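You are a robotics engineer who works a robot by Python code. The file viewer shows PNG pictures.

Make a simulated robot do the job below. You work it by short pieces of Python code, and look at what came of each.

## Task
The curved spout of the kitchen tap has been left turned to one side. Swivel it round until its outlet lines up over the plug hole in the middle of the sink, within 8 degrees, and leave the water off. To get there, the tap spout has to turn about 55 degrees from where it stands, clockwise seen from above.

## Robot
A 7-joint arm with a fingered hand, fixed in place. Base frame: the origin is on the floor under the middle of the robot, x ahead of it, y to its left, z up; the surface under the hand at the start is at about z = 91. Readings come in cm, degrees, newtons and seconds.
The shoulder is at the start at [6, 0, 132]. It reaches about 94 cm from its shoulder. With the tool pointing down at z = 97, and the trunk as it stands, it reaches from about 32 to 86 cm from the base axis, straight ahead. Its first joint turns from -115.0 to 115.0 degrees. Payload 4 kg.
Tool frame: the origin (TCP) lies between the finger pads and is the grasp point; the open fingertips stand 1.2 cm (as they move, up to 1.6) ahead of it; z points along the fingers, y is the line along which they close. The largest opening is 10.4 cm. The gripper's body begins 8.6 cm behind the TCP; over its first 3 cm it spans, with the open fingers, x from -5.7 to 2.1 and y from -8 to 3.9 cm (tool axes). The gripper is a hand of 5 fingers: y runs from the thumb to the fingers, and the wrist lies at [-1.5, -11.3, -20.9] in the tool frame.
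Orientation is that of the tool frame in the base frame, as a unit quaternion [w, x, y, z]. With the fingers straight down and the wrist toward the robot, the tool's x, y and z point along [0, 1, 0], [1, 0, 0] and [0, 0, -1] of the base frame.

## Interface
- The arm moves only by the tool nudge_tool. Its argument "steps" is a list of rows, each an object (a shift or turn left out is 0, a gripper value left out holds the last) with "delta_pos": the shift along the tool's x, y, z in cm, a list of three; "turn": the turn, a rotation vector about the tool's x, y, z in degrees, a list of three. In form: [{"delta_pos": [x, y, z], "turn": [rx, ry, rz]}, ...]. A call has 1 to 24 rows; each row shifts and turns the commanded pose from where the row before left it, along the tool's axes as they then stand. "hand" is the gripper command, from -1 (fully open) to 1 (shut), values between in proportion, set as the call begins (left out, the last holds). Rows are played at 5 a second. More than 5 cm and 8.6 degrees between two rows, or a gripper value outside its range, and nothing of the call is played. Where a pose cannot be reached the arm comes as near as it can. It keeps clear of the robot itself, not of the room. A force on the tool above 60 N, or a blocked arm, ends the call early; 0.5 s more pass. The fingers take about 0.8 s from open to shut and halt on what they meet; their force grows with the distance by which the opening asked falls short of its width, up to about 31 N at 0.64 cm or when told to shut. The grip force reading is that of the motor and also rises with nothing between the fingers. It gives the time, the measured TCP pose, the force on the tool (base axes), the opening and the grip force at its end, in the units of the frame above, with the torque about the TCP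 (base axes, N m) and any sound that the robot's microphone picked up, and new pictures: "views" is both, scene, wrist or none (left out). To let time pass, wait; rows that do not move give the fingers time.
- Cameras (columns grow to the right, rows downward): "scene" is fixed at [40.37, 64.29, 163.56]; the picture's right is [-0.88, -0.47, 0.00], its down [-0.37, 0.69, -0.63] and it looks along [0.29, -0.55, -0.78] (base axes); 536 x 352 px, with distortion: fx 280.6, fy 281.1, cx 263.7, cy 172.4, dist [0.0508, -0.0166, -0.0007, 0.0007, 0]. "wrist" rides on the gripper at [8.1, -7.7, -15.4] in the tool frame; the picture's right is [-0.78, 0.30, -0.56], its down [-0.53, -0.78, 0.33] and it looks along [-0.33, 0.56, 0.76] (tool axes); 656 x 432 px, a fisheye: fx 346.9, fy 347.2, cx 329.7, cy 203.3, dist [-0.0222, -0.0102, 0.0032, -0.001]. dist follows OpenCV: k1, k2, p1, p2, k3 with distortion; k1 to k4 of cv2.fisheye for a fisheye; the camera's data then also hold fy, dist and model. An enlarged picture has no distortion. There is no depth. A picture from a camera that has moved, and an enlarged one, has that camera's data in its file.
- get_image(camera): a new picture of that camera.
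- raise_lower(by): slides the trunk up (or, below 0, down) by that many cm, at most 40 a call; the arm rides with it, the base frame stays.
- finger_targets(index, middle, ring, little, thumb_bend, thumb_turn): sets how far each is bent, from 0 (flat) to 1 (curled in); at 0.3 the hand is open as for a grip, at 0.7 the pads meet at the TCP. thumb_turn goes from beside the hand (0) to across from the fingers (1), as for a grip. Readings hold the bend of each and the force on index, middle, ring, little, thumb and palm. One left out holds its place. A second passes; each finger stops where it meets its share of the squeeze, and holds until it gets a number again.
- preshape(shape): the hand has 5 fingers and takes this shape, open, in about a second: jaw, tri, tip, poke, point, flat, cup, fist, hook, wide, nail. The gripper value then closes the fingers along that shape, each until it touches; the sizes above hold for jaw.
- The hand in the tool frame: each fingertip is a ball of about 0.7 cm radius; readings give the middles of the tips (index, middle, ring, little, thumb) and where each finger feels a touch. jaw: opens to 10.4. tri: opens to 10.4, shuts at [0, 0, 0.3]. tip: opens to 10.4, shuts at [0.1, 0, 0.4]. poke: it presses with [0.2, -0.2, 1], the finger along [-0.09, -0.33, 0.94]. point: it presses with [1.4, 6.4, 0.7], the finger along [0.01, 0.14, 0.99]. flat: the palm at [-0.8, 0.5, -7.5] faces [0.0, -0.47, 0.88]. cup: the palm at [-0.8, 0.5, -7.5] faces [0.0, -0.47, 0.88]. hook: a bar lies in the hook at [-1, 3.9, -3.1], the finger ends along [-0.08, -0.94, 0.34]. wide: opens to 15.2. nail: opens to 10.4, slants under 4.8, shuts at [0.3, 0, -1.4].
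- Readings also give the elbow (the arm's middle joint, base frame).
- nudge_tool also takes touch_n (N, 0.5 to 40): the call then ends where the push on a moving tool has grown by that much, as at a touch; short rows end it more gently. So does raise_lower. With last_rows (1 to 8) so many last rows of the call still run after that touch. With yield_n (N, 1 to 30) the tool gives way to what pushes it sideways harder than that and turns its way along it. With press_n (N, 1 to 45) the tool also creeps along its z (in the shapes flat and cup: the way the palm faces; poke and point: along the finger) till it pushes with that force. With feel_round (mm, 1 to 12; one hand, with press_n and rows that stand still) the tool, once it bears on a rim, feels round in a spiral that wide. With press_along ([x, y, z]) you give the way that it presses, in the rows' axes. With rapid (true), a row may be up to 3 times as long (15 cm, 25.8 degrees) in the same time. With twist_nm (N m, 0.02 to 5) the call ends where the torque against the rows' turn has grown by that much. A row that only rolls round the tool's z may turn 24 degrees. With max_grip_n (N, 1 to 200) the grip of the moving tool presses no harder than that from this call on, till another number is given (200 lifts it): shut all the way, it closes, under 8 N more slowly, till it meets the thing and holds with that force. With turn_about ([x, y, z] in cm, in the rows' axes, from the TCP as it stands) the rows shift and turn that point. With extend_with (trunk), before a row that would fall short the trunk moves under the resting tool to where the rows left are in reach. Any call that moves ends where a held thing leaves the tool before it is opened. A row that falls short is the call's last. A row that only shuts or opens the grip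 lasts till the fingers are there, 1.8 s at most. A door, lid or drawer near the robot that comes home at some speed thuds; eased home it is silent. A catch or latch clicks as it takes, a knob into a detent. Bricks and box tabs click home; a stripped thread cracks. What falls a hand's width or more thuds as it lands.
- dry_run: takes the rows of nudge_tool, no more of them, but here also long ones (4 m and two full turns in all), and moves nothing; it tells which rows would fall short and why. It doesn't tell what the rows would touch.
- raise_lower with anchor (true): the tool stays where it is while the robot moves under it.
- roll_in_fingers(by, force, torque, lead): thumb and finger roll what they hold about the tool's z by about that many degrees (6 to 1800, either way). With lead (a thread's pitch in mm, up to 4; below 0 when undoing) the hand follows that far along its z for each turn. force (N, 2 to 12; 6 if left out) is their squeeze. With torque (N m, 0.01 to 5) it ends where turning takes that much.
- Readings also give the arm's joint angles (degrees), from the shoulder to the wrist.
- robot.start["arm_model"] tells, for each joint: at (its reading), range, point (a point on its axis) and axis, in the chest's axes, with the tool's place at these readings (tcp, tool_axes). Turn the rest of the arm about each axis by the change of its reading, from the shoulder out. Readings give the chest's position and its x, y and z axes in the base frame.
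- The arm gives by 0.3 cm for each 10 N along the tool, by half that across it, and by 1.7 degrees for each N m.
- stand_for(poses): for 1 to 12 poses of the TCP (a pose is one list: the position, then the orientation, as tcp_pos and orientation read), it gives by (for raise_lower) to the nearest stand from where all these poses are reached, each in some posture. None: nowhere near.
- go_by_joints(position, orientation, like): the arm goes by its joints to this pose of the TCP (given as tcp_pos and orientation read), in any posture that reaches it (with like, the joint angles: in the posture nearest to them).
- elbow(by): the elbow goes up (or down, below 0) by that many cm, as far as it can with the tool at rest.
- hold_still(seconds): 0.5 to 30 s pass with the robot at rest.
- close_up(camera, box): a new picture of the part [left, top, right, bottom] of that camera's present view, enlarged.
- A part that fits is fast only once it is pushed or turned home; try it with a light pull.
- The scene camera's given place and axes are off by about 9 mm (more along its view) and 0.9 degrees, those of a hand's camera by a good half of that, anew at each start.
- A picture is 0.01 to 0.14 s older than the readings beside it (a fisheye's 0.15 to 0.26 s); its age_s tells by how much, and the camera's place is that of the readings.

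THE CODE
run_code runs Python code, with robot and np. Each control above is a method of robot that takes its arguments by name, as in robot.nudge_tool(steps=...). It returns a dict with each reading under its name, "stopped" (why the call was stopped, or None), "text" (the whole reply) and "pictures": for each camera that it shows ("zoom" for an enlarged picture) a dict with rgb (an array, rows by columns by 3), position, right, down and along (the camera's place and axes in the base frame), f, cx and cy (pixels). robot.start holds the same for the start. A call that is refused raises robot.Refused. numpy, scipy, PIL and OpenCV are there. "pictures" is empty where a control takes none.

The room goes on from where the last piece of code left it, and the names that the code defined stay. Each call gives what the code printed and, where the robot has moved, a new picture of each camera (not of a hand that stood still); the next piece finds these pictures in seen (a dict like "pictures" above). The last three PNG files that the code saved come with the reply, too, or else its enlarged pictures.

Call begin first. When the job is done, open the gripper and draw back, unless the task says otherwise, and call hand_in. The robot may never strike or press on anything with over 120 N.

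Request:
begin()

```text
The code runs in /workdir/runs/start0.
t: 0.0
tcp_pos: [45.72, 31.38, 136.61]
orientation: [0.0, 0.707, 0.707, 0.0]
ft_force: [0.7, -0.1, 0.5]
torque: [-0.01, 0.0, 0.0]
grip_width: 10.38
finger_force: 0.1
shape: jaw
bend: [0.3, 0.3, 0.3, 0.3, 0.3, 0.97]
finger forces: [0.0, 0.1, 0.0, 0.0, 0.0, 0.0]
fingertips: [[0.6, 5.85, 0.31], [-1.06, 5.84, 0.37], [-2.72, 5.88, 0.0], [-4.35, 5.68, -1.99], [0.06, -5.93, 0.24]]
joint angles: [-19.8, 13.4, 31.9, 92.6, -42.1, 56.8, 67.3]
elbow: [13.47, 2.99, 166.18]
trunk travel left (down, up): [-90.0, 9.0]
chest position: [0.16, 0.14, 132.06]
chest axes: [[1.0, 0.0, -0.0009], [0.0, 1.0, -0.0014], [0.0009, 0.0014, 1.0]]
at 0 s; pictures: scene, wrist
```

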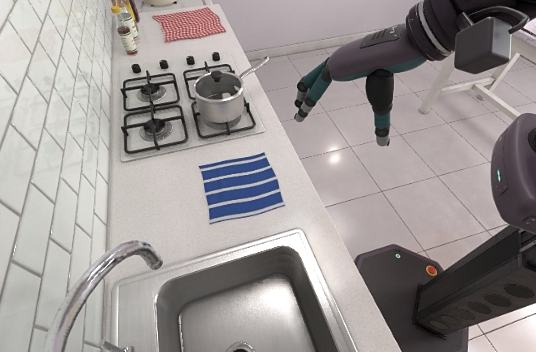

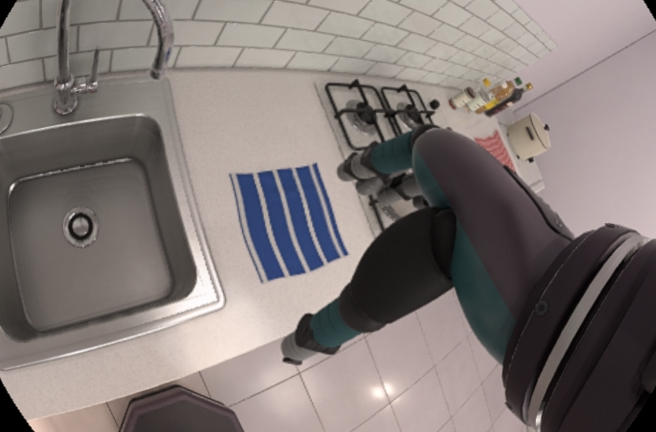

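```python
import numpy as np, cv2
from PIL import Image
print(robot.start.keys())
for k,v in robot.start.items():
    if k not in('pictures','text'): print(k,v)
for c,p in robot.start['pictures'].items():
    print(c,{k:v for k,v in p.items() if k!='rgb'})
r=robot.close_up(camera='wrist',box=[0,0,240,160])
print({k:v for k,v in r['pictures']['zoom'].items() if k!='rgb'})
r2=robot.close_up(camera='scene',box=[20,220,280,352])
```

```text
dict_keys(['stopped', 'text', 't', 'tcp_pos', 'orientation', 'ft_force', 'torque', 'grip_width', 'finger_force', 'shape', 'bend', 'finger forces', 'fingertips', 'joint angles', 'elbow', 'trunk travel left (down, up)', 'chest position', 'chest axes', 'pictures', 'arm_model'])
stopped None
t 0.0
tcp_pos [45.72, 31.38, 136.61]
orientation [0.0, 0.707, 0.707, 0.0]
ft_force [0.7, -0.1, 0.5]
torque [-0.01, 0.0, 0.0]
grip_width 10.38
finger_force 0.1
shape jaw
bend [0.3, 0.3, 0.3, 0.3, 0.3, 0.97]
finger forces [0.0, 0.1, 0.0, 0.0, 0.0, 0.0]
fingertips [[0.6, 5.85, 0.31], [-1.06, 5.84, 0.37], [-2.72, 5.88, 0.0], [-4.35, 5.68, -1.99], [0.06, -5.93, 0.24]]
joint angles [-19.8, 13.4, 31.9, 92.6, -42.1, 56.8, 67.3]
elbow [13.47, 2.99, 166.18]
trunk travel left (down, up) [-90.0, 9.0]
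chest position [0.16, 0.14, 132.06]
chest axes [[1.0, 0.0, -0.0009], [0.0, 1.0, -0.0014], [0.0009, 0.0014, 1.0]]
arm_model {'at': [-19.79, 13.42, 31.87, 92.6, -42.11, 56.84, 67.25], 'range': [[-112.0, 112.0], [-18.0, 155.0], [-147.0, 147.0], [2.0, 152.0], [-164.0, 164.0], [-115.0, 115.0], [-172.0, 172.0]], 'point': [[5.89, -0.17, -9.98], [5.88, -0.19, 0.02], [8.16, 0.63, 10.23], [13.49, 2.52, 34.07], [20.08, 11.17, 31.39], [34.08, 29.55, 25.7], [38.3, 29.56, 20.11]], 'axis': [[0.0009, 0.0014, -1.0], [-0.3385, 0.941, 0.001], [0.2174, 0.0772, 0.973], [-0.7709, 0.6251, 0.1227], [0.5883, 0.7724, -0.2393], [-0.7357, 0.3883, -0.5549], [0.6028, 0.0019, -0.7979]], 'slides': [False, False, False, False, False, False, False], 'tcp': [45.45, 31.1, 4.79], 'tool_axes': [[0.0003, 1.0, 0.0026], [1.0, -0.0003, 0.0013], [0.0013, 0.0026, -1.0]]}
scene {'position': array([ 40.37,  64.29, 163.56]), 'right': array([-0.8825, -0.4702,  0.    ]), 'down': array([-0.3665,  0.6879, -0.6265]), 'along': array([ 0.2946, -0.5529, -0.7794]), 'f': 280.6, 'cx': 263.7, 'cy': 172.4, 'fy': 281.1, 'dist': array([ 0.0508, -0.0166, -0.0007,  0.0007,  0.    ]), 'model': 'radial', 'age_s': 0.04}
wrist {'position': array([ 38.07,  39.64, 152.22]), 'right': array([ 0.2962, -0.7758,  0.5571]), 'down': array([-0.7773, -0.5348, -0.3314]), 'along': array([ 0.555 , -0.3349, -0.7615]), 'f': 346.9, 'cx': 329.7, 'cy': 203.3, 'fy': 347.2, 'dist': array([-0.0222, -0.0102,  0.0032, -0.001 ]), 'model': 'fisheye', 'age_s': 0.205}
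{'position': array([ 38.07,  39.64, 152.22]), 'right': array([ 0.2962, -0.7758,  0.5571]), 'down': array([-0.7773, -0.5348, -0.3314]), 'along': array([ 0.555 , -0.3349, -0.7615]), 'f': 325.4, 'cx': 697.7, 'cy': 697.7, 'age_s': 0.205}
at 0 s; pictures: 002_zoom.png, 003_zoom.png
```

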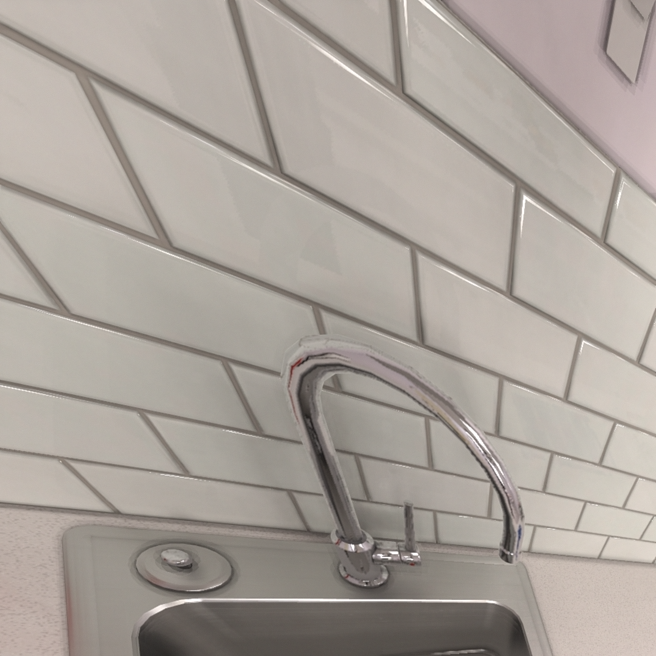

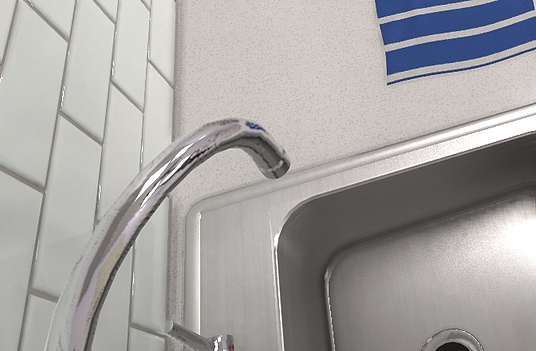

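```python
from scipy.spatial.transform import Rotation as Rot
def ray(p,u,v):
    K=np.array([[p['f'],0,p['cx']],[0,p.get('fy',p['f']),p['cy']],[0,0,1.]])
    pt=np.array([[[u,v]]],float)
    m=p.get('model')
    if m=='fisheye': x,y=cv2.fisheye.undistortPoints(pt,K,np.array(p['dist'],float))[0,0]
    elif m=='radial': x,y=cv2.undistortPoints(pt,K,np.array(p['dist'],float))[0,0]
    else: x,y=(u-p['cx'])/p['f'],(v-p['cy'])/p['f']
    d=x*np.array(p['right'])+y*np.array(p['down'])+np.array(p['along'])
    return np.array(p['position'],float),d/np.linalg.norm(d)
def proj(p,P):
    P=np.atleast_2d(np.array(P,float))-p['position']
    C=np.stack([P@p['right'],P@p['down'],P@p['along']],1)
    K=np.array([[p['f'],0,p['cx']],[0,p.get('fy',p['f']),p['cy']],[0,0,1.]])
    m=p.get('model')
    if m=='fisheye': return cv2.fisheye.projectPoints(C[None],np.zeros(3),np.zeros(3),K,np.array(p['dist'],float))[0][0]
    d=np.array(p['dist'],float) if m=='radial' else np.zeros(5)
    return cv2.projectPoints(C,np.zeros(3),np.zeros(3),K,d)[0][:,0]
def tri(rays):
    A=np.zeros((3,3));b=np.zeros(3)
    for o,d in rays:
        M=np.eye(3)-np.outer(d,d);A+=M;b+=M@o
    P=np.linalg.solve(A,b)
    return P.round(2),[round(float(np.linalg.norm(np.cross(P-o,d))),2) for o,d in rays]
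def atz(r,z):
    o,d=r; return (o+d*(z-o[2])/d[2]).round(2)
S0=robot.start['pictures']['scene'];W0=robot.start['pictures']['wrist']
Z0=r['pictures']['zoom'];ZS0=r2['pictures']['zoom']
print(Z0['rgb'].shape,ZS0['rgb'].shape)
print('outlet',tri([ray(Z0,509,558),ray(ZS0,279,170)]))
print('plug',tri([ray(W0,80,227),ray(ZS0,450,351)]))
print('lever tip',tri([ray(Z0,409,503),ray(ZS0,170,326)]))
print('base',atz(ray(Z0,364,575),91),atz(ray(Z0,364,575),92))
print('cloth',tri([ray(W0,231,173),ray(S0,210,223)]),tri([ray(W0,348,254),ray(S0,264,152)]),tri([ray(W0,263,282),ray(S0,284,205)]),tri([ray(W0,316,163),ray(S0,199,167)]))
```

```text
(656, 656, 3) (351, 536, 3)
outlet (array([ 69.27,  55.49, 109.53]), [1.11, 1.11])
plug (array([51.07, 58.48, 75.46]), [0.27, 0.27])
lever tip (array([ 70.68,  69.87, 104.93]), [1.11, 1.11])
base [65.66 73.21 91.  ] [65.21 72.66 92.  ]
cloth (array([73.73, 36.06, 91.01]), [1.04, 1.04]) (array([71.67,  5.95, 93.43]), [0.74, 0.74]) (array([57.47, 20.25, 90.57]), [1.02, 1.02]) (array([88.75, 20.5 , 91.42]), [0.9, 0.9])
at 0 s; pictures: none, as the robot has not moved
```

```python
def Rq(q): return Rot.from_quat([q[1],q[2],q[3],q[0]])
def qR(R):
    x,y,z,w=R.as_quat(); return [float(w),float(x),float(y),float(z)]
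last=robot.start
def cur(): return np.array(last['tcp_pos'],float),Rq(last['orientation'])
def rows_path(poses,start=None,step=3.0,ang=6.0):
    p,R=start or cur(); rows=[]
    for P,Q in poses:
        P=np.array(P,float); rv=(R.inv()*Q).as_rotvec()
        n=max(1,int(np.ceil(max(np.linalg.norm(P-p)/step,np.degrees(np.linalg.norm(rv))/ang))))
        dp=(P-p)/n
        for i in range(n):
            rows.append({'delta_pos':[float(a) for a in R.inv().apply(dp)],'turn':[float(a) for a in np.degrees(rv/n)]})
            R=R*Rot.from_rotvec(rv/n)
        p=P
    return rows
def show(r):
    print({k:r.get(k) for k in ['stopped','t','tcp_pos','orientation','ft_force','torque','grip_width','finger forces','joint angles','elbow']})
def move(P,Q,step=3.0,ang=6.0,**kw):
    global last
    rows=rows_path([(P,Q)],step=step,ang=ang)
    for i in range(0,len(rows),24):
        last=robot.nudge_tool(steps=rows[i:i+24],**kw)
        if last['stopped']: break
    show(last); return last
Rdown=Rq([0,0.70711,0.70711,0])
def Rz(a): return Rot.from_euler('z',a,degrees=True)
Q=Rz(35)*Rdown
P=[47,48,137]
print(robot.dry_run(steps=rows_path([(P,Q)]))['text'])
move(P,Q)
robot.hold_still(seconds=0.5)
W1=robot.get_image(camera='wrist')['pictures']['wrist']
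```

```text
every row is in reach
fingertips at the last pose, as now bent (base frame): [[51.3, 51.8, 136.8], [52.3, 50.4, 136.7], [53.3, 49.0, 137.1], [54.0, 47.7, 139.0], [42.0, 44.6, 136.9]]
{'stopped': None, 't': 3.0, 'tcp_pos': [46.81, 47.99, 137.01], 'orientation': [-0.002, 0.462, 0.887, -0.001], 'ft_force': [0.0, 0.2, -1.0], 'torque': [0.0, -0.01, 0.01], 'grip_width': 10.38, 'finger forces': [0.0, 0.0, 0.0, 0.1, 0.0, 0.1], 'joint angles': [-26.8, 33.0, 39.9, 69.1, -41.7, 53.3, 36.9], 'elbow': [22.98, 8.65, 161.34]}
at 3 s; pictures: scene, wrist
```

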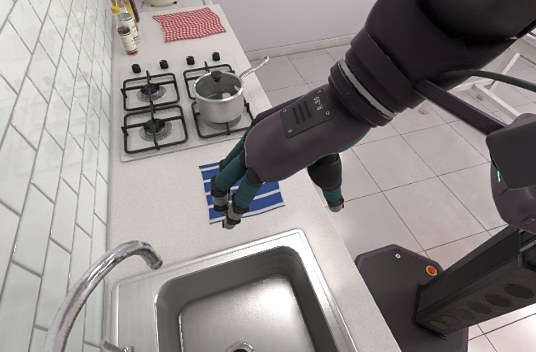

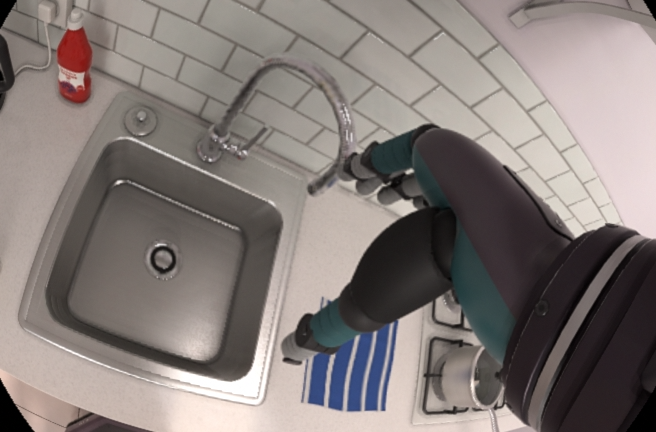

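```python
Z1=robot.close_up(camera='wrist',box=[180,35,380,235])['pictures']['zoom']
Z1b=robot.close_up(camera='wrist',box=[110,210,210,310])['pictures']['zoom']
for z in (Z1,Z1b): print({k:v for k,v in z.items() if k!='rgb'})
```

```text
{'position': array([ 35.97,  50.11, 152.51]), 'right': array([ 0.6887, -0.4664,  0.5552]), 'down': array([-0.3306, -0.8835, -0.3322]), 'along': array([ 0.6453,  0.0452, -0.7626]), 'f': 973.7, 'cx': 499.2, 'cy': 560.1, 'age_s': 0.192}
{'position': array([ 35.97,  50.11, 152.51]), 'right': array([ 0.6887, -0.4664,  0.5552]), 'down': array([-0.3306, -0.8835, -0.3322]), 'along': array([ 0.6453,  0.0452, -0.7626]), 'f': 1568.7, 'cx': 1221.4, 'cy': 15.6, 'age_s': 0.192}
at 3 s; pictures: 009_zoom.png, 010_zoom.png
```

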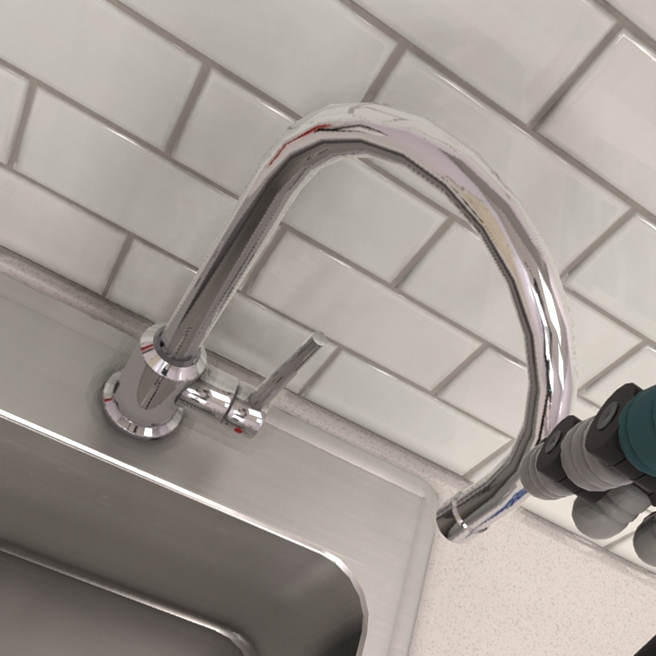

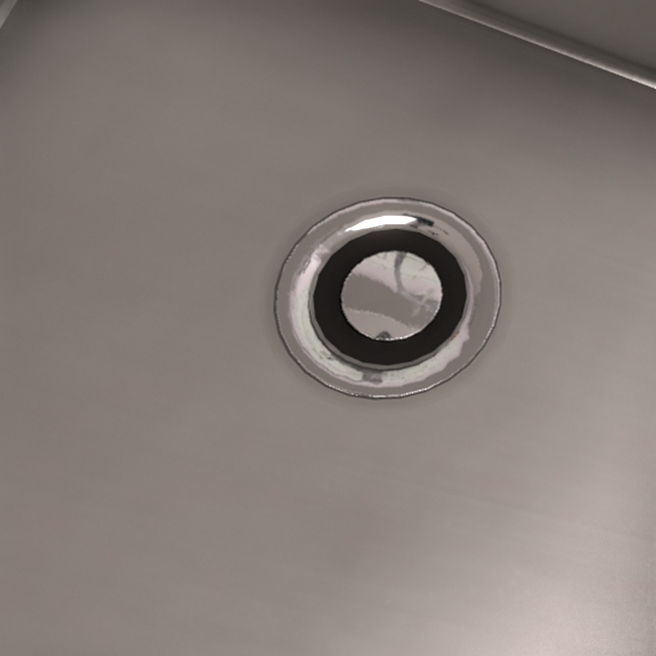

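```python
print('outlet',tri([ray(Z0,509,558),ray(Z1,447,526)]))
print('plug',tri([ray(W0,80,227),ray(Z1b,388,297)]))
print('lever tip',tri([ray(Z0,409,503),ray(Z1,320,339)]))
print('base',tri([ray(Z0,364,573),ray(Z1,142,403)]))
def Ori(az,p,roll=0):
    a,p=np.radians([az,p]); z=np.array([np.cos(a)*np.cos(p),np.sin(a)*np.cos(p),-np.sin(p)]); y=np.array([np.sin(a),-np.cos(a),0]); x=np.cross(y,z)
    return Rot.from_matrix(np.stack([x,y,z],1))*Rot.from_euler('z',roll,degrees=True)
for P,Q in [([62,42,128],Ori(110,50)),([40,60,128],Ori(80,50))]:
    print(P,np.array(P)+Q.apply([8.1,-7.7,-15.4]),Q.apply([-0.33,0.56,0.76]))
    print(robot.dry_run(steps=rows_path([(P,Q)]))['text'])
```

```text
outlet (array([ 71.99,  55.98, 107.39]), [0.15, 0.15])
plug (array([52.66, 60.3 , 67.85]), [0.0, 0.0])
lever tip (array([ 73.17,  70.88, 103.12]), [0.05, 0.05])
base (array([68.27, 76.16, 86.16]), [0.11, 0.11])
[62, 42, 128] [ 56.0277787   35.8952493  145.00366406] [ 0.44560554  0.41303931 -0.79431369]
every row is in reach
fingertips at the last pose, as now bent (base frame): [[67.3, 44.6, 128.3], [67.8, 43.5, 127.1], [68.4, 42.0, 126.3], [69.0, 39.7, 126.8], [56.5, 40.1, 127.9]]
[40, 60, 128] [ 31.77552928  57.69924146 145.00366406] [ 0.59242537  0.13489976 -0.79431369]
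every row is in reach
fingertips at the last pose, as now bent (base frame): [[45.9, 59.6, 128.2], [45.8, 58.4, 127.0], [45.5, 56.8, 126.2], [44.9, 54.5, 126.7], [34.3, 61.1, 127.8]]
at 3 s; pictures: scene, wrist
```

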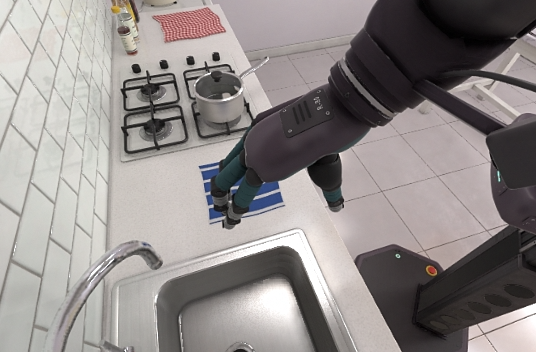

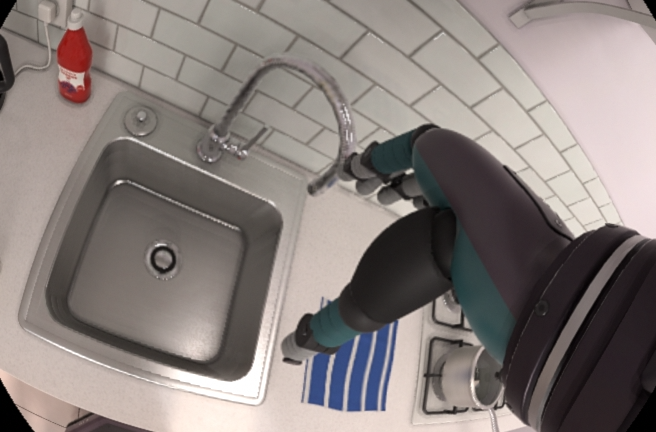

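```python
move([62,39,128],Ori(110,50))
last=robot.hold_still(seconds=0.5)
W2=robot.get_image(camera='wrist')['pictures']['wrist']
print(proj(W2,[[70,55.5,109],[66,73.5,91],[51,58.5,75],[68,64,124]]))
```

```text
{'stopped': None, 't': 5.6, 'tcp_pos': [62.09, 39.1, 127.98], 'orientation': [-0.279, 0.539, 0.77, 0.196], 'ft_force': [0.1, 0.2, 0.5], 'torque': [0.01, 0.03, -0.01], 'grip_width': 10.38, 'finger forces': [0.0, 0.1, 0.0, 0.0, 0.0, 0.0], 'joint angles': [7.8, 53.3, 56.2, 74.6, -20.5, 24.3, 25.4], 'elbow': [33.79, -3.74, 152.68]}
[[276.08829788 221.72356447]
 [214.23924865 243.08200302]
 [240.91811057 367.58153231]
 [184.7486789  120.16620245]]
at 6 s; pictures: scene, wrist
```

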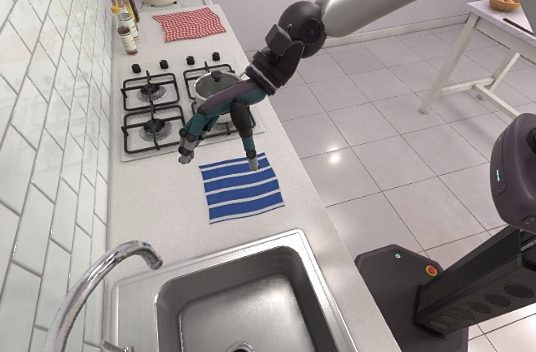

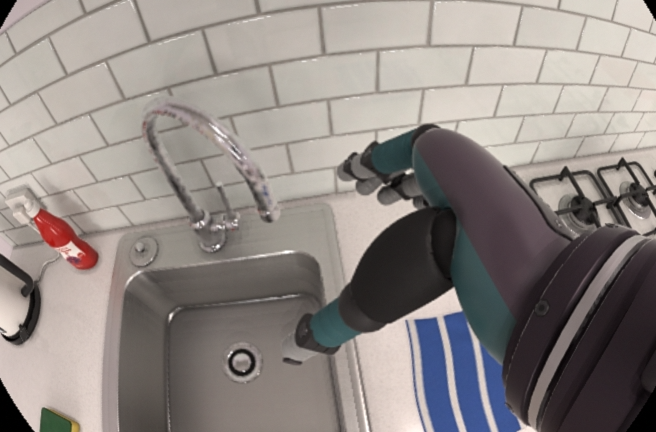

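```python
Z2=robot.close_up(camera='wrist',box=[125,90,300,265])['pictures']['zoom']
Z2b=robot.close_up(camera='wrist',box=[192,312,292,412])['pictures']['zoom']
```

```text
at 6 s; pictures: 018_zoom.png, 019_zoom.png
```

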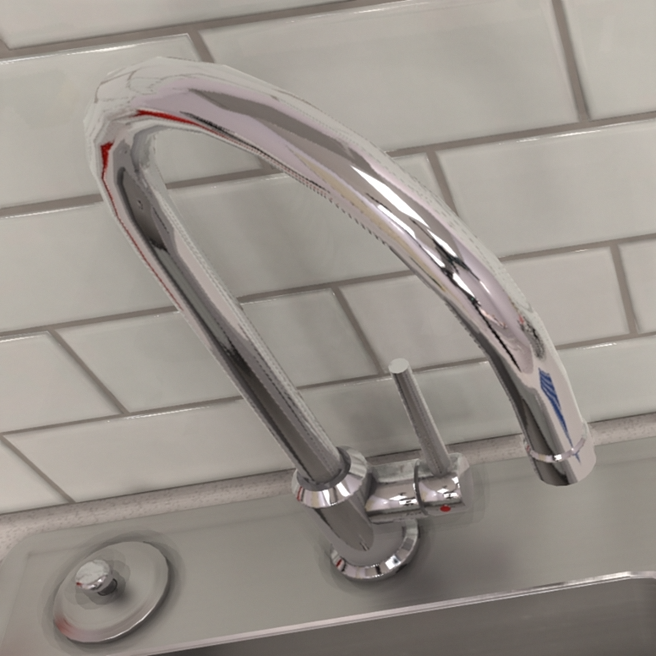

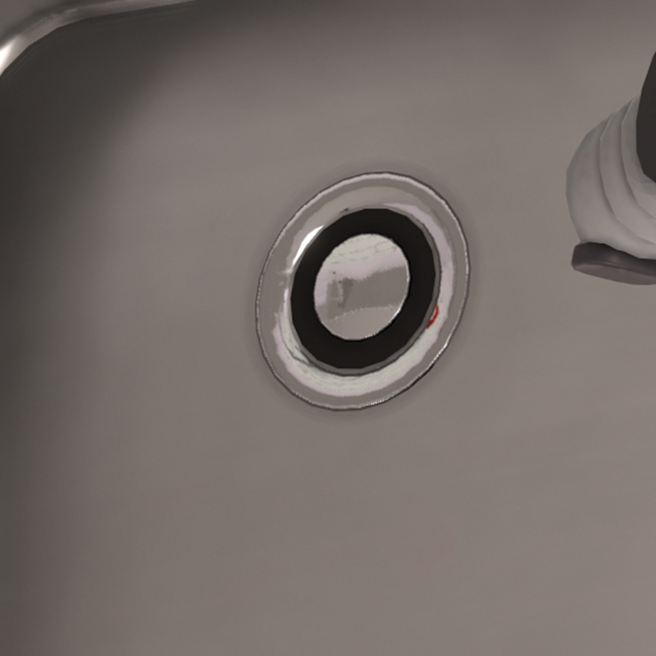

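```python
obs={'outlet':[(Z0,509,556),(Z1,450,524),(Z2,568,468)],
'plug':[(W0,80.5,227),(Z1b,388,297),(Z2b,363,290)],
'lever':[(Z0,409,504),(Z1,320,339),(Z2,399,366)],
'base':[(Z0,364,573),(Z1,142,403),(Z2,374,543)],
'collar':[(Z0,352,539),(Z1,176,349),(Z2,325,470)],
'red':[(Z0,412,563),(Z1,238,430),(Z2,446,509)],
}
for k,v in obs.items():
    print(k,tri([ray(*o) for o in v]),tri([ray(*o) for o in v[1:]]))
```

```text
outlet (array([ 69.65,  55.32, 110.68]), [0.43, 0.3, 0.14]) (array([ 69.65,  55.6 , 110.4 ]), [0.01, 0.01])
plug (array([51.77, 59.47, 72.82]), [0.49, 0.26, 0.25]) (array([51.72, 59.75, 72.69]), [0.04, 0.04])
lever (array([ 70.87,  69.32, 106.26]), [0.45, 0.25, 0.26]) (array([ 70.89,  69.63, 106.21]), [0.09, 0.09])
base (array([66.16, 74.14, 90.75]), [0.5, 0.24, 0.28]) (array([66.18, 74.42, 90.78]), [0.05, 0.05])
collar (array([66.13, 74.04, 98.59]), [0.55, 0.2, 0.4]) (array([66.17, 74.32, 98.68]), [0.15, 0.15])
red (array([69.27, 68.85, 95.61]), [0.38, 0.25, 0.17]) (array([69.26, 69.14, 95.42]), [0.06, 0.06])
at 6 s; pictures: none, as the robot has not moved
```

```python
AX=np.array([66.17,74.32]); PL=np.array([51.72,59.72])
az0=np.degrees(np.arctan2(55.6-AX[1],69.65-AX[0])); azT=np.degrees(np.arctan2(*(PL-AX)[::-1])); print(az0,azT)
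def inplane(p,u,v,az):
    o,d=ray(p,u,v); e=np.array([np.cos(np.radians(az)),np.sin(np.radians(az)),0]); n=np.array([-e[1],e[0],0]); A=np.array([*AX,0])
    P=o+d*((A-o)@n)/(d@n); return round((P-A)@e,2),round(P[2],2)
for uv in [(182,340),(230,250),(275,170),(310,138),(360,127),(420,145),(480,195),(525,260),(552,340),(550,410),(525,470),(490,500),(450,524)]:
    print(uv,inplane(Z1,*uv,az0))
print('width',inplane(Z1,528,345,az0),inplane(Z1,574,335,az0))
```

```text
-79.46907214732515 -134.7041552307189
(182, 340) (np.float64(0.03), np.float64(99.59))
(230, 250) (np.float64(-0.31), np.float64(108.91))
(275, 170) (np.float64(-0.44), np.float64(115.67))
(310, 138) (np.float64(0.25), np.float64(118.95))
(360, 127) (np.float64(2.0), np.float64(121.93))
(420, 145) (np.float64(4.73), np.float64(124.17))
(480, 195) (np.float64(8.17), np.float64(125.29))
(525, 260) (np.float64(11.53), np.float64(125.27))
(552, 340) (np.float64(14.91), np.float64(123.93))
(550, 410) (np.float64(17.34), np.float64(121.41))
(525, 470) (np.float64(18.97), np.float64(117.73))
(490, 500) (np.float64(19.21), np.float64(114.29))
(450, 524) (np.float64(19.04), np.float64(110.42))
width (np.float64(14.38), np.float64(122.61)) (np.float64(15.37), np.float64(125.1))
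at 6 s; pictures: none, as the robot has not moved
```

```python
def gp(az,back=0,pitch=30,rr=9.5):
    e=np.array([np.cos(np.radians(az)),np.sin(np.radians(az)),0]); C=np.array([*AX,115.8])+9.6*e
    Q=Ori(az+180,pitch); z=Q.apply([0,0,1])
    return C-z*(rr+back),Q
path=[gp(az0,9),gp(az0)]+[gp(a) for a in np.linspace(az0,azT,8)[1:]]+[gp(azT,10)]
rows=rows_path(path,step=15,ang=20)
print(len(rows)); d=robot.dry_run(steps=rows); print(d['text'])
if 'every row is in reach' in d['text']:
    move(*gp(az0,9)); last=robot.hold_still(seconds=0.5)
```

```text
11
every row is in reach
fingertips at the last pose, as now bent (base frame): [[52.0, 51.7, 126.0], [51.5, 51.1, 124.5], [50.7, 50.3, 123.2], [48.9, 48.7, 122.9], [43.4, 59.7, 125.6]]
{'stopped': None, 't': 7.7, 'tcp_pos': [70.86, 49.01, 125.28], 'orientation': [-0.385, 0.552, 0.667, 0.319], 'ft_force': [0.2, -0.2, 0.0], 'torque': [0.0, -0.01, 0.02], 'grip_width': 10.39, 'finger forces': [0.1, 0.1, 0.1, 0.0, 0.1, 0.0], 'joint angles': [-5.0, 74.3, 59.9, 49.6, -15.8, 17.0, 24.7], 'elbow': [39.5, 3.24, 141.25]}
at 8 s; pictures: scene, wrist
```

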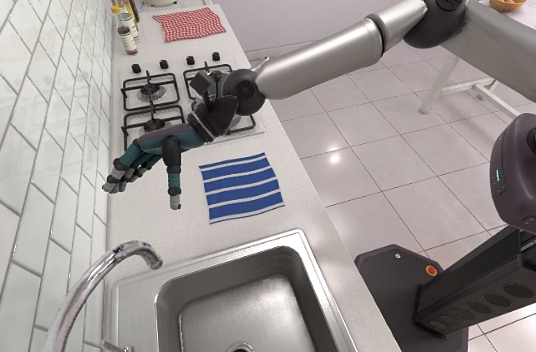

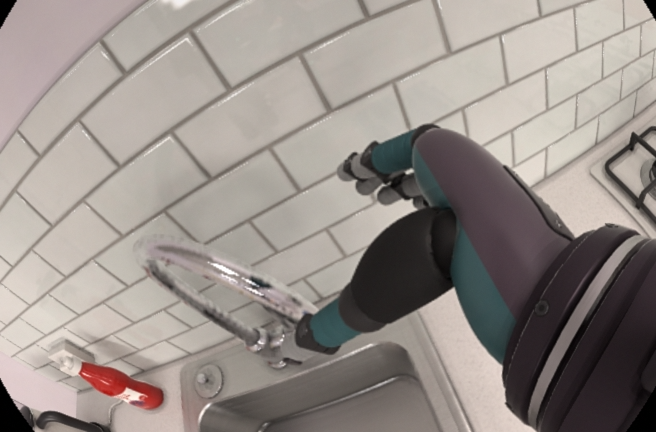

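```python
def spout(az):
    e=np.array([np.cos(np.radians(az)),np.sin(np.radians(az)),0]);A=np.array([*AX,0.])
    pts=[(0,z) for z in np.arange(91,115.8,3)]+[(9.6-9.6*np.cos(t),115.8+9.6*np.sin(t)) for t in np.linspace(0,np.pi,16)]+[(19.15,113),(19.1,110.4)]
    return np.array([A+e*r+[0,0,z] for r,z in pts])
def overlay(p,az,name,s=2):
    im=cv2.resize(np.ascontiguousarray(p['rgb']),None,fx=s,fy=s,interpolation=cv2.INTER_CUBIC)
    for u,v in proj(p,spout(az)): cv2.circle(im,(int((u+.5)*s),int((v+.5)*s)),2,(0,255,0),-1)
    Image.fromarray(im).save(name)
W3=robot.get_image(camera='wrist')['pictures']['wrist']
overlay(W3,az0,'o1.png'); overlay(seen['scene'],az0,'o2.png')
```

```text
at 8 s; pictures: o1.png, o2.png
```

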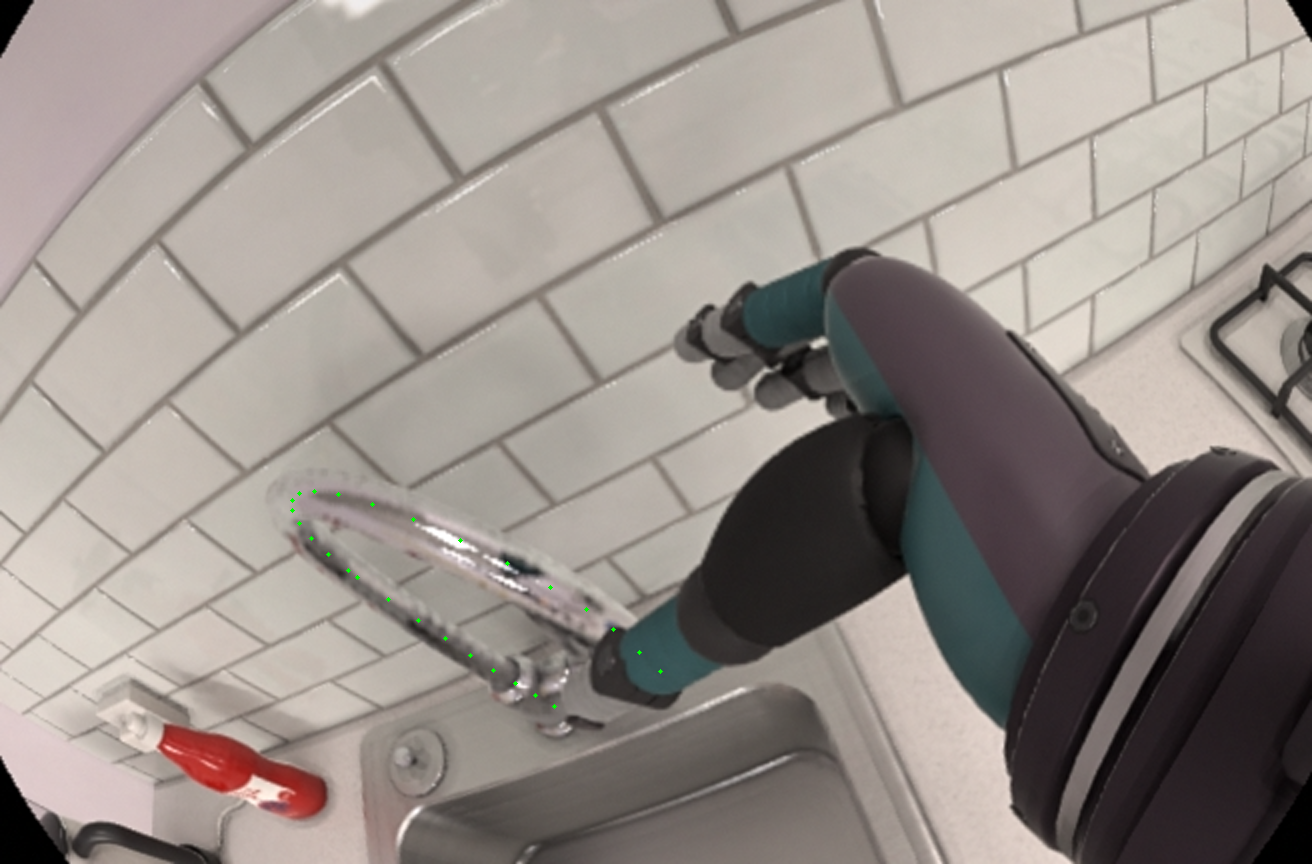

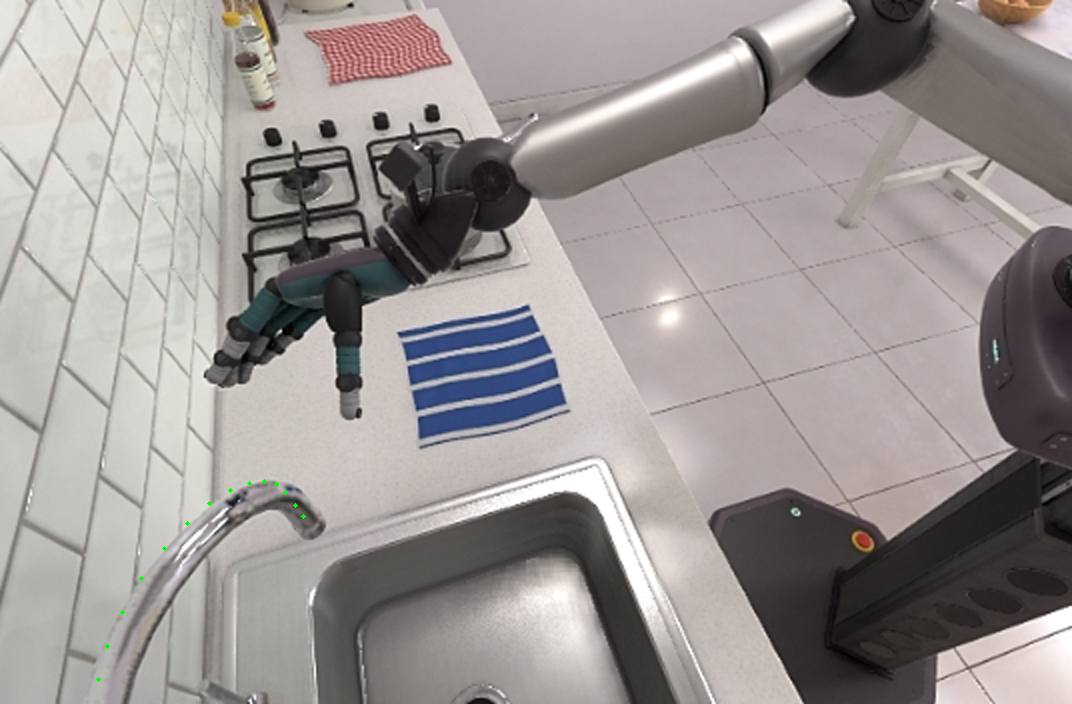

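```python
move(*gp(az0,-0.3),step=1.5,touch_n=4)
last=robot.hold_still(seconds=0.5); show(last)
```

```text
{'stopped': None, 't': 12.4, 'tcp_pos': [69.35, 57.13, 120.38], 'orientation': [-0.385, 0.553, 0.666, 0.319], 'ft_force': [0.0, 0.2, -0.3], 'torque': [0.05, -0.02, -0.02], 'grip_width': 10.39, 'finger forces': [0.1, 0.0, 0.1, 0.0, 0.0, 0.0], 'joint angles': [-17.7, 81.1, 55.9, 37.8, -15.6, 14.7, 26.1], 'elbow': [39.0, 10.7, 137.15]}
{'stopped': None, 't': 13.0, 'tcp_pos': [69.32, 57.15, 120.35], 'orientation': [-0.385, 0.553, 0.666, 0.319], 'ft_force': [0.1, -0.3, -0.2], 'torque': [0.03, 0.0, -0.01], 'grip_width': 10.39, 'finger forces': [0.1, 0.0, 0.0, 0.0, 0.0, 0.0], 'joint angles': [-17.7, 81.1, 55.9, 37.8, -15.6, 14.7, 26.1], 'elbow': [39.26, 10.27, 137.0]}
at 13 s; pictures: scene, wrist
```

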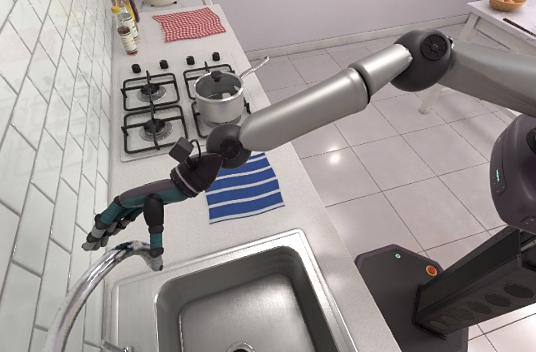

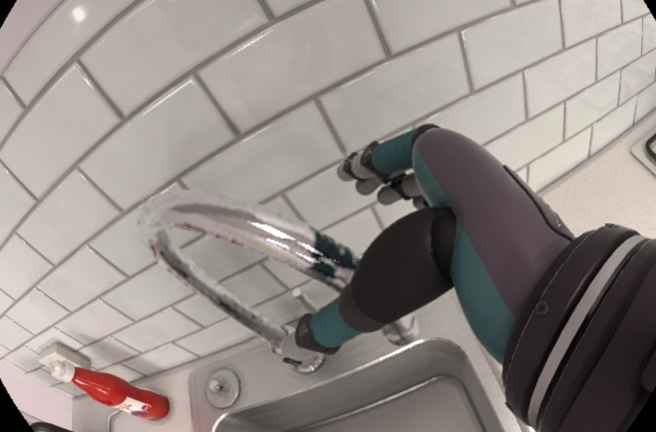

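```python
last=robot.nudge_tool(steps=[{}]*8,hand=1,max_grip_n=10); show(last); print(last['text'])
```

```text
{'stopped': None, 't': 18.5, 'tcp_pos': [69.25, 57.12, 120.31], 'orientation': [-0.385, 0.552, 0.667, 0.32], 'ft_force': [-0.8, 1.2, -0.2], 'torque': [0.0, -0.07, 0.01], 'grip_width': 0.44, 'finger forces': [10.0, 0.0, 2.7, 2.5, 12.7, 0.1], 'joint angles': [-17.7, 81.1, 55.9, 37.8, -15.6, 14.6, 26.1], 'elbow': [39.26, 10.27, 137.0]}
t: 18.5
tcp_pos: [69.25, 57.12, 120.31]
orientation: [-0.385, 0.552, 0.667, 0.32]
ft_force: [-0.8, 1.2, -0.2]
mean force: [-0.21, 0.25, -0.02]
torque: [0.0, -0.07, 0.01]
grip_width: 0.44
finger_force: 10.5
shape: jaw
bend: [0.71, 0.72, 0.71, 0.71, 0.59, 1.0]
finger forces: [10.0, 0.0, 2.7, 2.5, 12.7, 0.1]
fingertips: [[0.63, 0.12, 0.37], [-1.05, 0.13, 0.21], [-2.73, 0.38, 0.1], [-4.27, 0.44, -1.2], [0.02, -2.06, 0.38]]
touch: [[0.79, 0.14, -1.34], -, [-2.89, -0.09, -0.2], [-4.15, -0.03, -1.01], [-0.03, -2.18, -1.12]]
joint angles: [-17.7, 81.1, 55.9, 37.8, -15.6, 14.6, 26.1]
elbow: [39.26, 10.27, 137.0]
joints allow a turn about the tool's z of: [40.0, -40.0]
trunk travel left (down, up): [-90.0, 9.0]
chest position: [0.24, 0.34, 131.88]
chest axes: [[1.0, 0.0, -0.0024], [0.0, 1.0, -0.0022], [0.0024, 0.0022, 1.0]]
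at 19 s; pictures: scene, wrist
```

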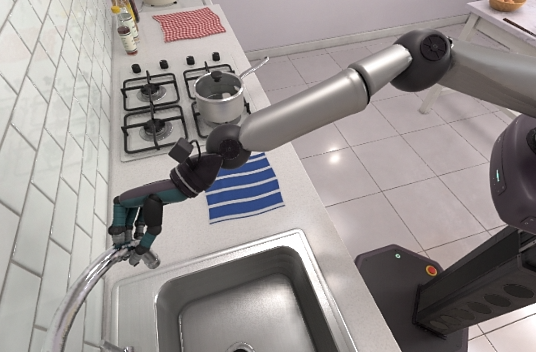

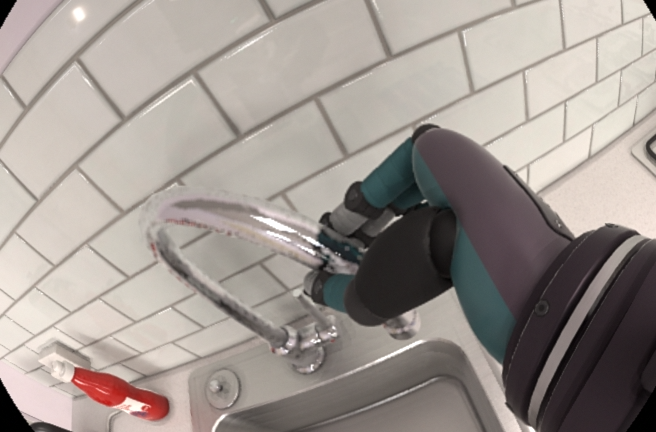

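```python
Pg,Qg=cur(); A3=np.array([*AX,0.])
def sw(a): return A3+Rz(-a).apply(Pg-A3), Rz(-a)*Qg
def swing(a0,a1,st=1.5):
    global last
    n=int(np.ceil(abs(a1-a0)/st))
    rows=rows_path([sw(a) for a in np.linspace(a0,a1,n+1)[1:]],start=sw(a0))
    last=robot.nudge_tool(steps=rows+[{},{}],touch_n=18); show(last); print(last.get('mean force'),last['fingertips'],last.get('touch'))
swing(0,15)
```

```text
{'stopped': None, 't': 21.1, 'tcp_pos': [64.67, 56.91, 120.41], 'orientation': [-0.339, 0.634, 0.588, 0.369], 'ft_force': [-0.5, -3.2, -0.2], 'torque': [0.02, -0.1, 0.03], 'grip_width': 0.58, 'finger forces': [10.2, 0.0, 0.5, 2.5, 13.2, 0.1], 'joint angles': [-33.6, 61.7, 12.9, 62.4, 0.8, -9.8, 57.7], 'elbow': [31.9, 16.98, 148.82]}
[-0.46, -4.41, -0.19] [[0.53, 0.06, 0.3], [-1.05, 0.13, 0.21], [-2.73, 0.38, 0.1], [-4.41, 0.44, -1.16], [0.02, -2.06, 0.38]] [[0.62, 0.09, -1.33], None, [-2.97, -0.22, -0.32], [-4.33, -0.02, -0.95], [-0.02, -2.1, -1.21]]
at 21 s; pictures: scene, wrist
```

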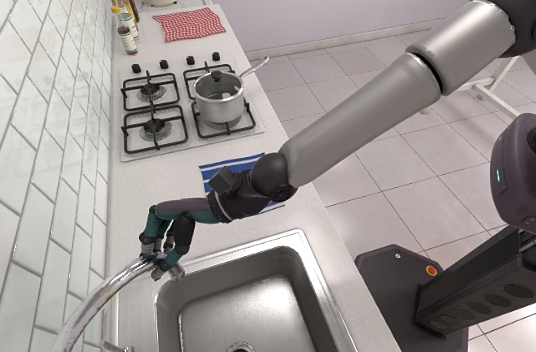

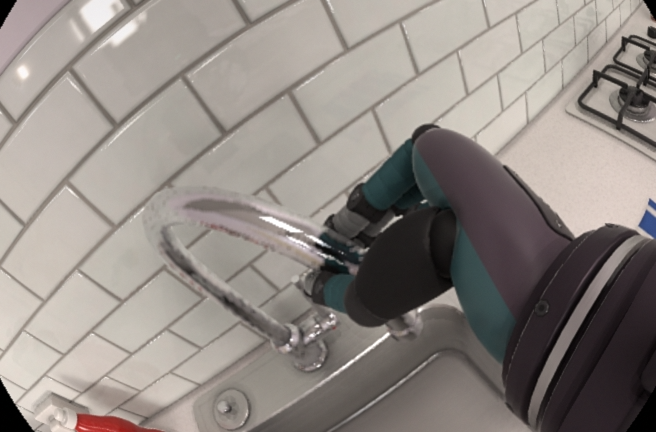

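```python
swing(15,35)
```

```text
{'stopped': None, 't': 24.6, 'tcp_pos': [58.76, 58.51, 120.58], 'orientation': [-0.269, 0.726, 0.471, 0.423], 'ft_force': [-3.2, -7.3, -4.1], 'torque': [-0.06, -0.16, 0.12], 'grip_width': 0.55, 'finger forces': [10.3, 0.0, 0.3, 4.7, 13.9, 0.0], 'joint angles': [-79.9, 69.2, -51.9, 70.2, 67.9, -2.1, 57.2], 'elbow': [11.7, 32.28, 144.41]}
[-2.71, -7.92, -2.2] [[0.59, 0.05, 0.21], [-1.05, 0.13, 0.21], [-2.72, 0.0, -0.06], [-4.41, 0.44, -1.16], [-0.14, -2.07, 0.3]] [[0.75, 0.08, -1.5], None, [-2.8, -0.36, -0.48], [-4.38, 0.0, -1.13], [0.04, -2.26, -1.78]]
at 25 s; pictures: scene, wrist
```

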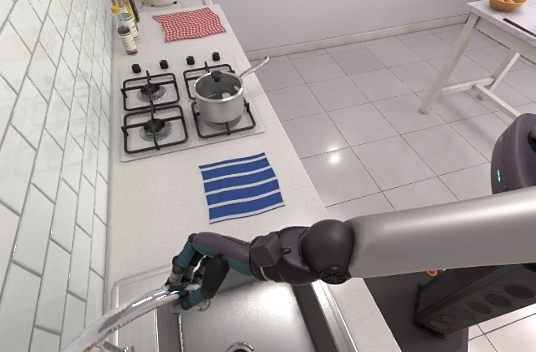

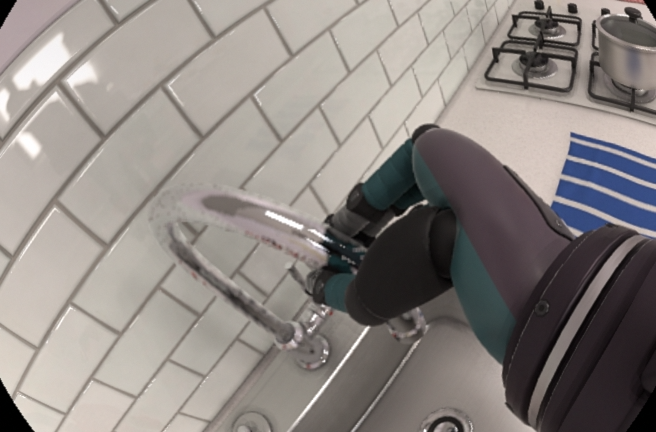

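```python
e0=(Pg-A3)*[1,1,0]; e0/=np.linalg.norm(e0)
def sw(a):
    k=np.clip((a-35)/8,0,1)
    return A3+Rz(-a).apply(Pg+k*(0.4*e0+[0,0,-0.1])-A3), Rz(-a)*Qg
rows=rows_path([sw(a) for a in np.linspace(35,53.5,14)[1:]],start=sw(35))
d=robot.dry_run(steps=rows); print(d['text'])
if 'every row is in reach' in d['text']: swing(35,53.5)
```

```text
every row is in reach
fingertips at the last pose, as now bent (base frame): [[54.3, 61.9, 120.8], [53.8, 61.2, 119.4], [53.0, 60.5, 118.1], [52.0, 58.9, 117.2], [52.6, 63.0, 120.2]]
{'stopped': None, 't': 27.7, 'tcp_pos': [54.03, 61.62, 120.42], 'orientation': [-0.199, 0.793, 0.346, 0.46], 'ft_force': [2.7, 1.0, -0.3], 'torque': [-0.09, 0.01, -0.07], 'grip_width': 0.46, 'finger forces': [12.2, 0.1, 0.0, 2.5, 13.8, 0.1], 'joint angles': [-92.5, 99.0, -101.6, 57.8, 58.7, 40.7, 121.1], 'elbow': [4.19, 34.66, 126.56]}
[2.63, 1.78, 0.02] [[0.59, 0.05, 0.21], [-1.05, 0.13, 0.21], [-2.69, 0.13, -0.13], [-4.21, 0.32, -1.18], [0.14, -2.12, 0.32]] [[0.72, 0.07, -1.43], None, None, [-4.17, -0.12, -1.07], [0.13, -2.29, -1.75]]
at 28 s; pictures: scene, wrist
```

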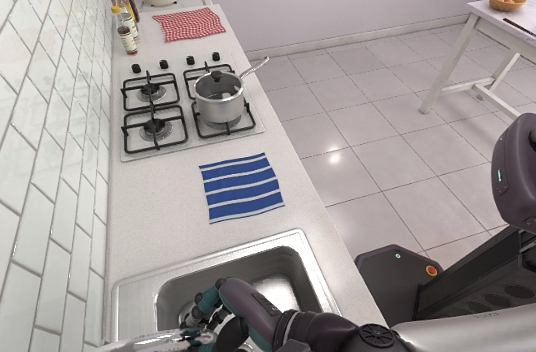

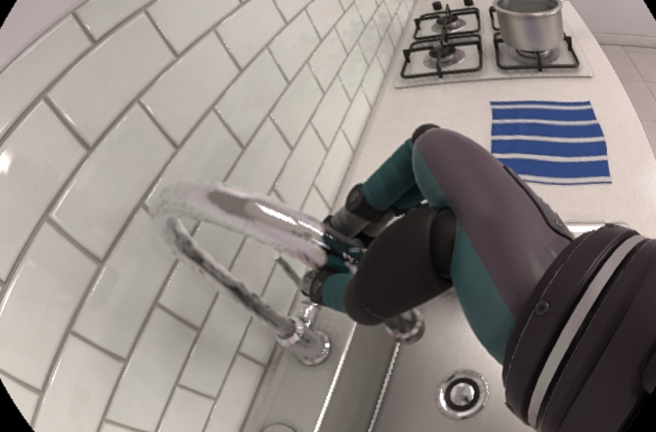

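```python
last=robot.hold_still(seconds=0.5)
Z4=robot.close_up(camera='wrist',box=[260,200,500,432])['pictures']['zoom']
overlay(Z4,azT,'o1.png',s=1)
print(proj(Z4,[[*PL,72.7],[*AX,90.8]]))
```

```text
[[489.65182037 509.64481216]
 [121.90727108 351.54120912]]
at 28 s; pictures: scene, wrist, o1.png
```

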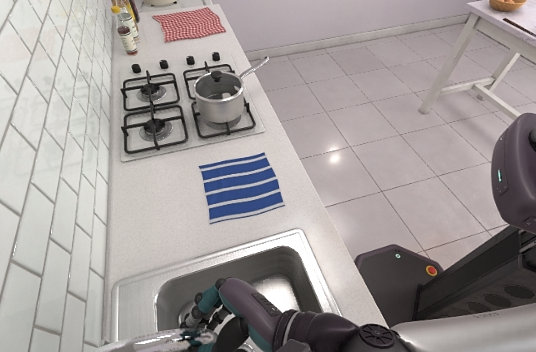

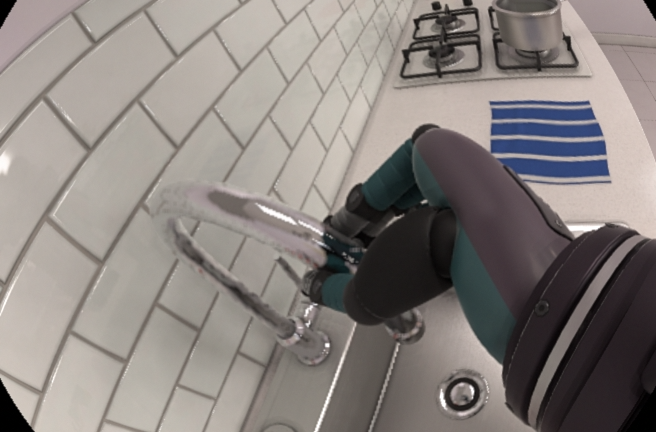

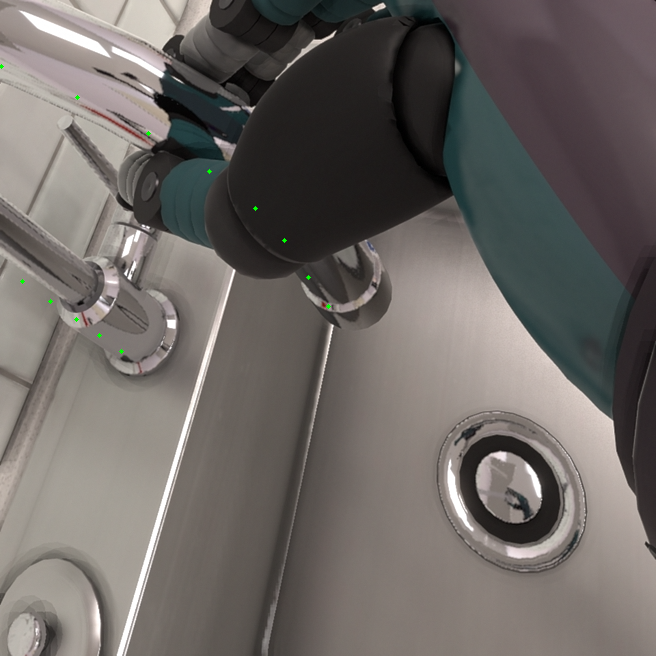

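```python
last=robot.nudge_tool(steps=[{}]*6,hand=-1); show(last)
rows=[{'delta_pos':[0,0,-1.5]}]*7
d=robot.dry_run(steps=rows); print(d['text'])
if last['grip_width']>8 and 'every row is in reach' in d['text']:
    last=robot.nudge_tool(steps=rows,touch_n=5); show(last)
    last=robot.hold_still(seconds=0.5)
```

```text
{'stopped': None, 't': 35.0, 'tcp_pos': [53.97, 61.46, 120.42], 'orientation': [-0.2, 0.792, 0.347, 0.46], 'ft_force': [0.6, -0.3, 0.2], 'torque': [0.02, -0.01, 0.03], 'grip_width': 9.63, 'finger forces': [0.1, 0.1, 0.0, 0.1, 0.1, 0.0], 'joint angles': [-92.7, 99.0, -101.4, 58.1, 58.9, 40.4, 120.8], 'elbow': [4.39, 34.25, 126.68]}
every row is in reach
fingertips at the last pose, as now bent (base frame): [[52.3, 51.3, 126.0], [51.9, 50.7, 124.5], [51.1, 49.9, 123.3], [49.3, 48.2, 122.9], [43.5, 58.9, 125.6]]
{'stopped': None, 't': 40.5, 'tcp_pos': [47.73, 54.83, 125.82], 'orientation': [-0.2, 0.793, 0.347, 0.46], 'ft_force': [0.2, 0.1, 0.4], 'torque': [0.02, 0.02, 0.01], 'grip_width': 9.63, 'finger forces': [0.0, 0.0, 0.0, 0.0, 0.1, 0.0], 'joint angles': [-105.0, 103.4, -111.2, 82.5, 79.3, 46.9, 99.6], 'elbow': [-2.82, 32.81, 123.54]}
at 41 s; pictures: scene, wrist
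```

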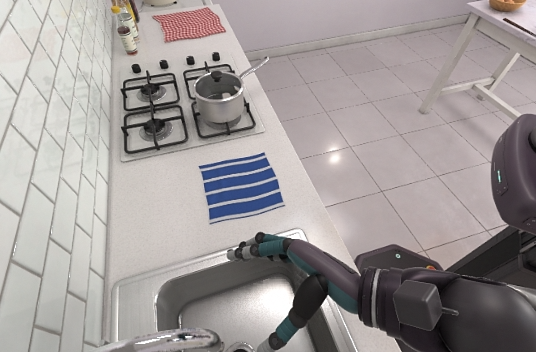

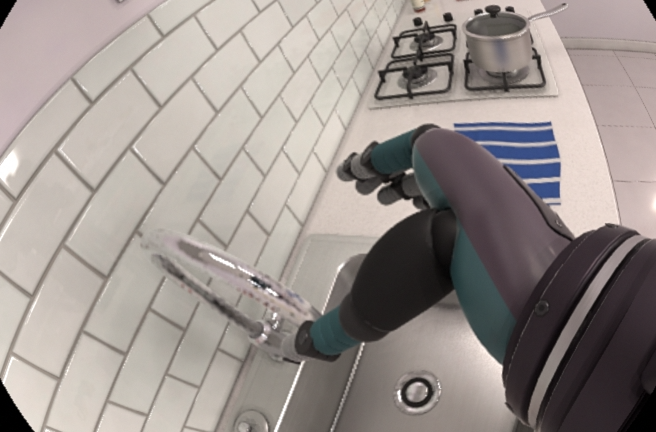

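```python
path=[([48,48,132],Ori(65,40)),([47,41.7,137],Rz(35)*Rdown)]
rows=rows_path(path); d=robot.dry_run(steps=rows); print(len(rows),d['text'])
if 'every row is in reach' in d['text']:
    last=robot.nudge_tool(steps=rows); show(last)
    last=robot.hold_still(seconds=0.7)
    Z5=robot.close_up(camera='wrist',box=[90,30,350,290])['pictures']['zoom']
    print(Z5['position'])
```

```text
17 would fall short: row 1, 2, 3, 4 (row 1: the arm would meet the robot's body; short by 2.2 cm and 5.0 degrees; another posture of the arm reaches the last pose; with extend_with the robot looks for a place from which the rows are in reach)
fingertips at the last pose, as now bent (base frame): [[51.4, 45.6, 136.5], [52.5, 44.2, 136.4], [53.4, 42.9, 136.8], [54.1, 41.5, 138.7], [42.2, 38.4, 136.7]]
at 43 s; pictures: scene, wrist
```

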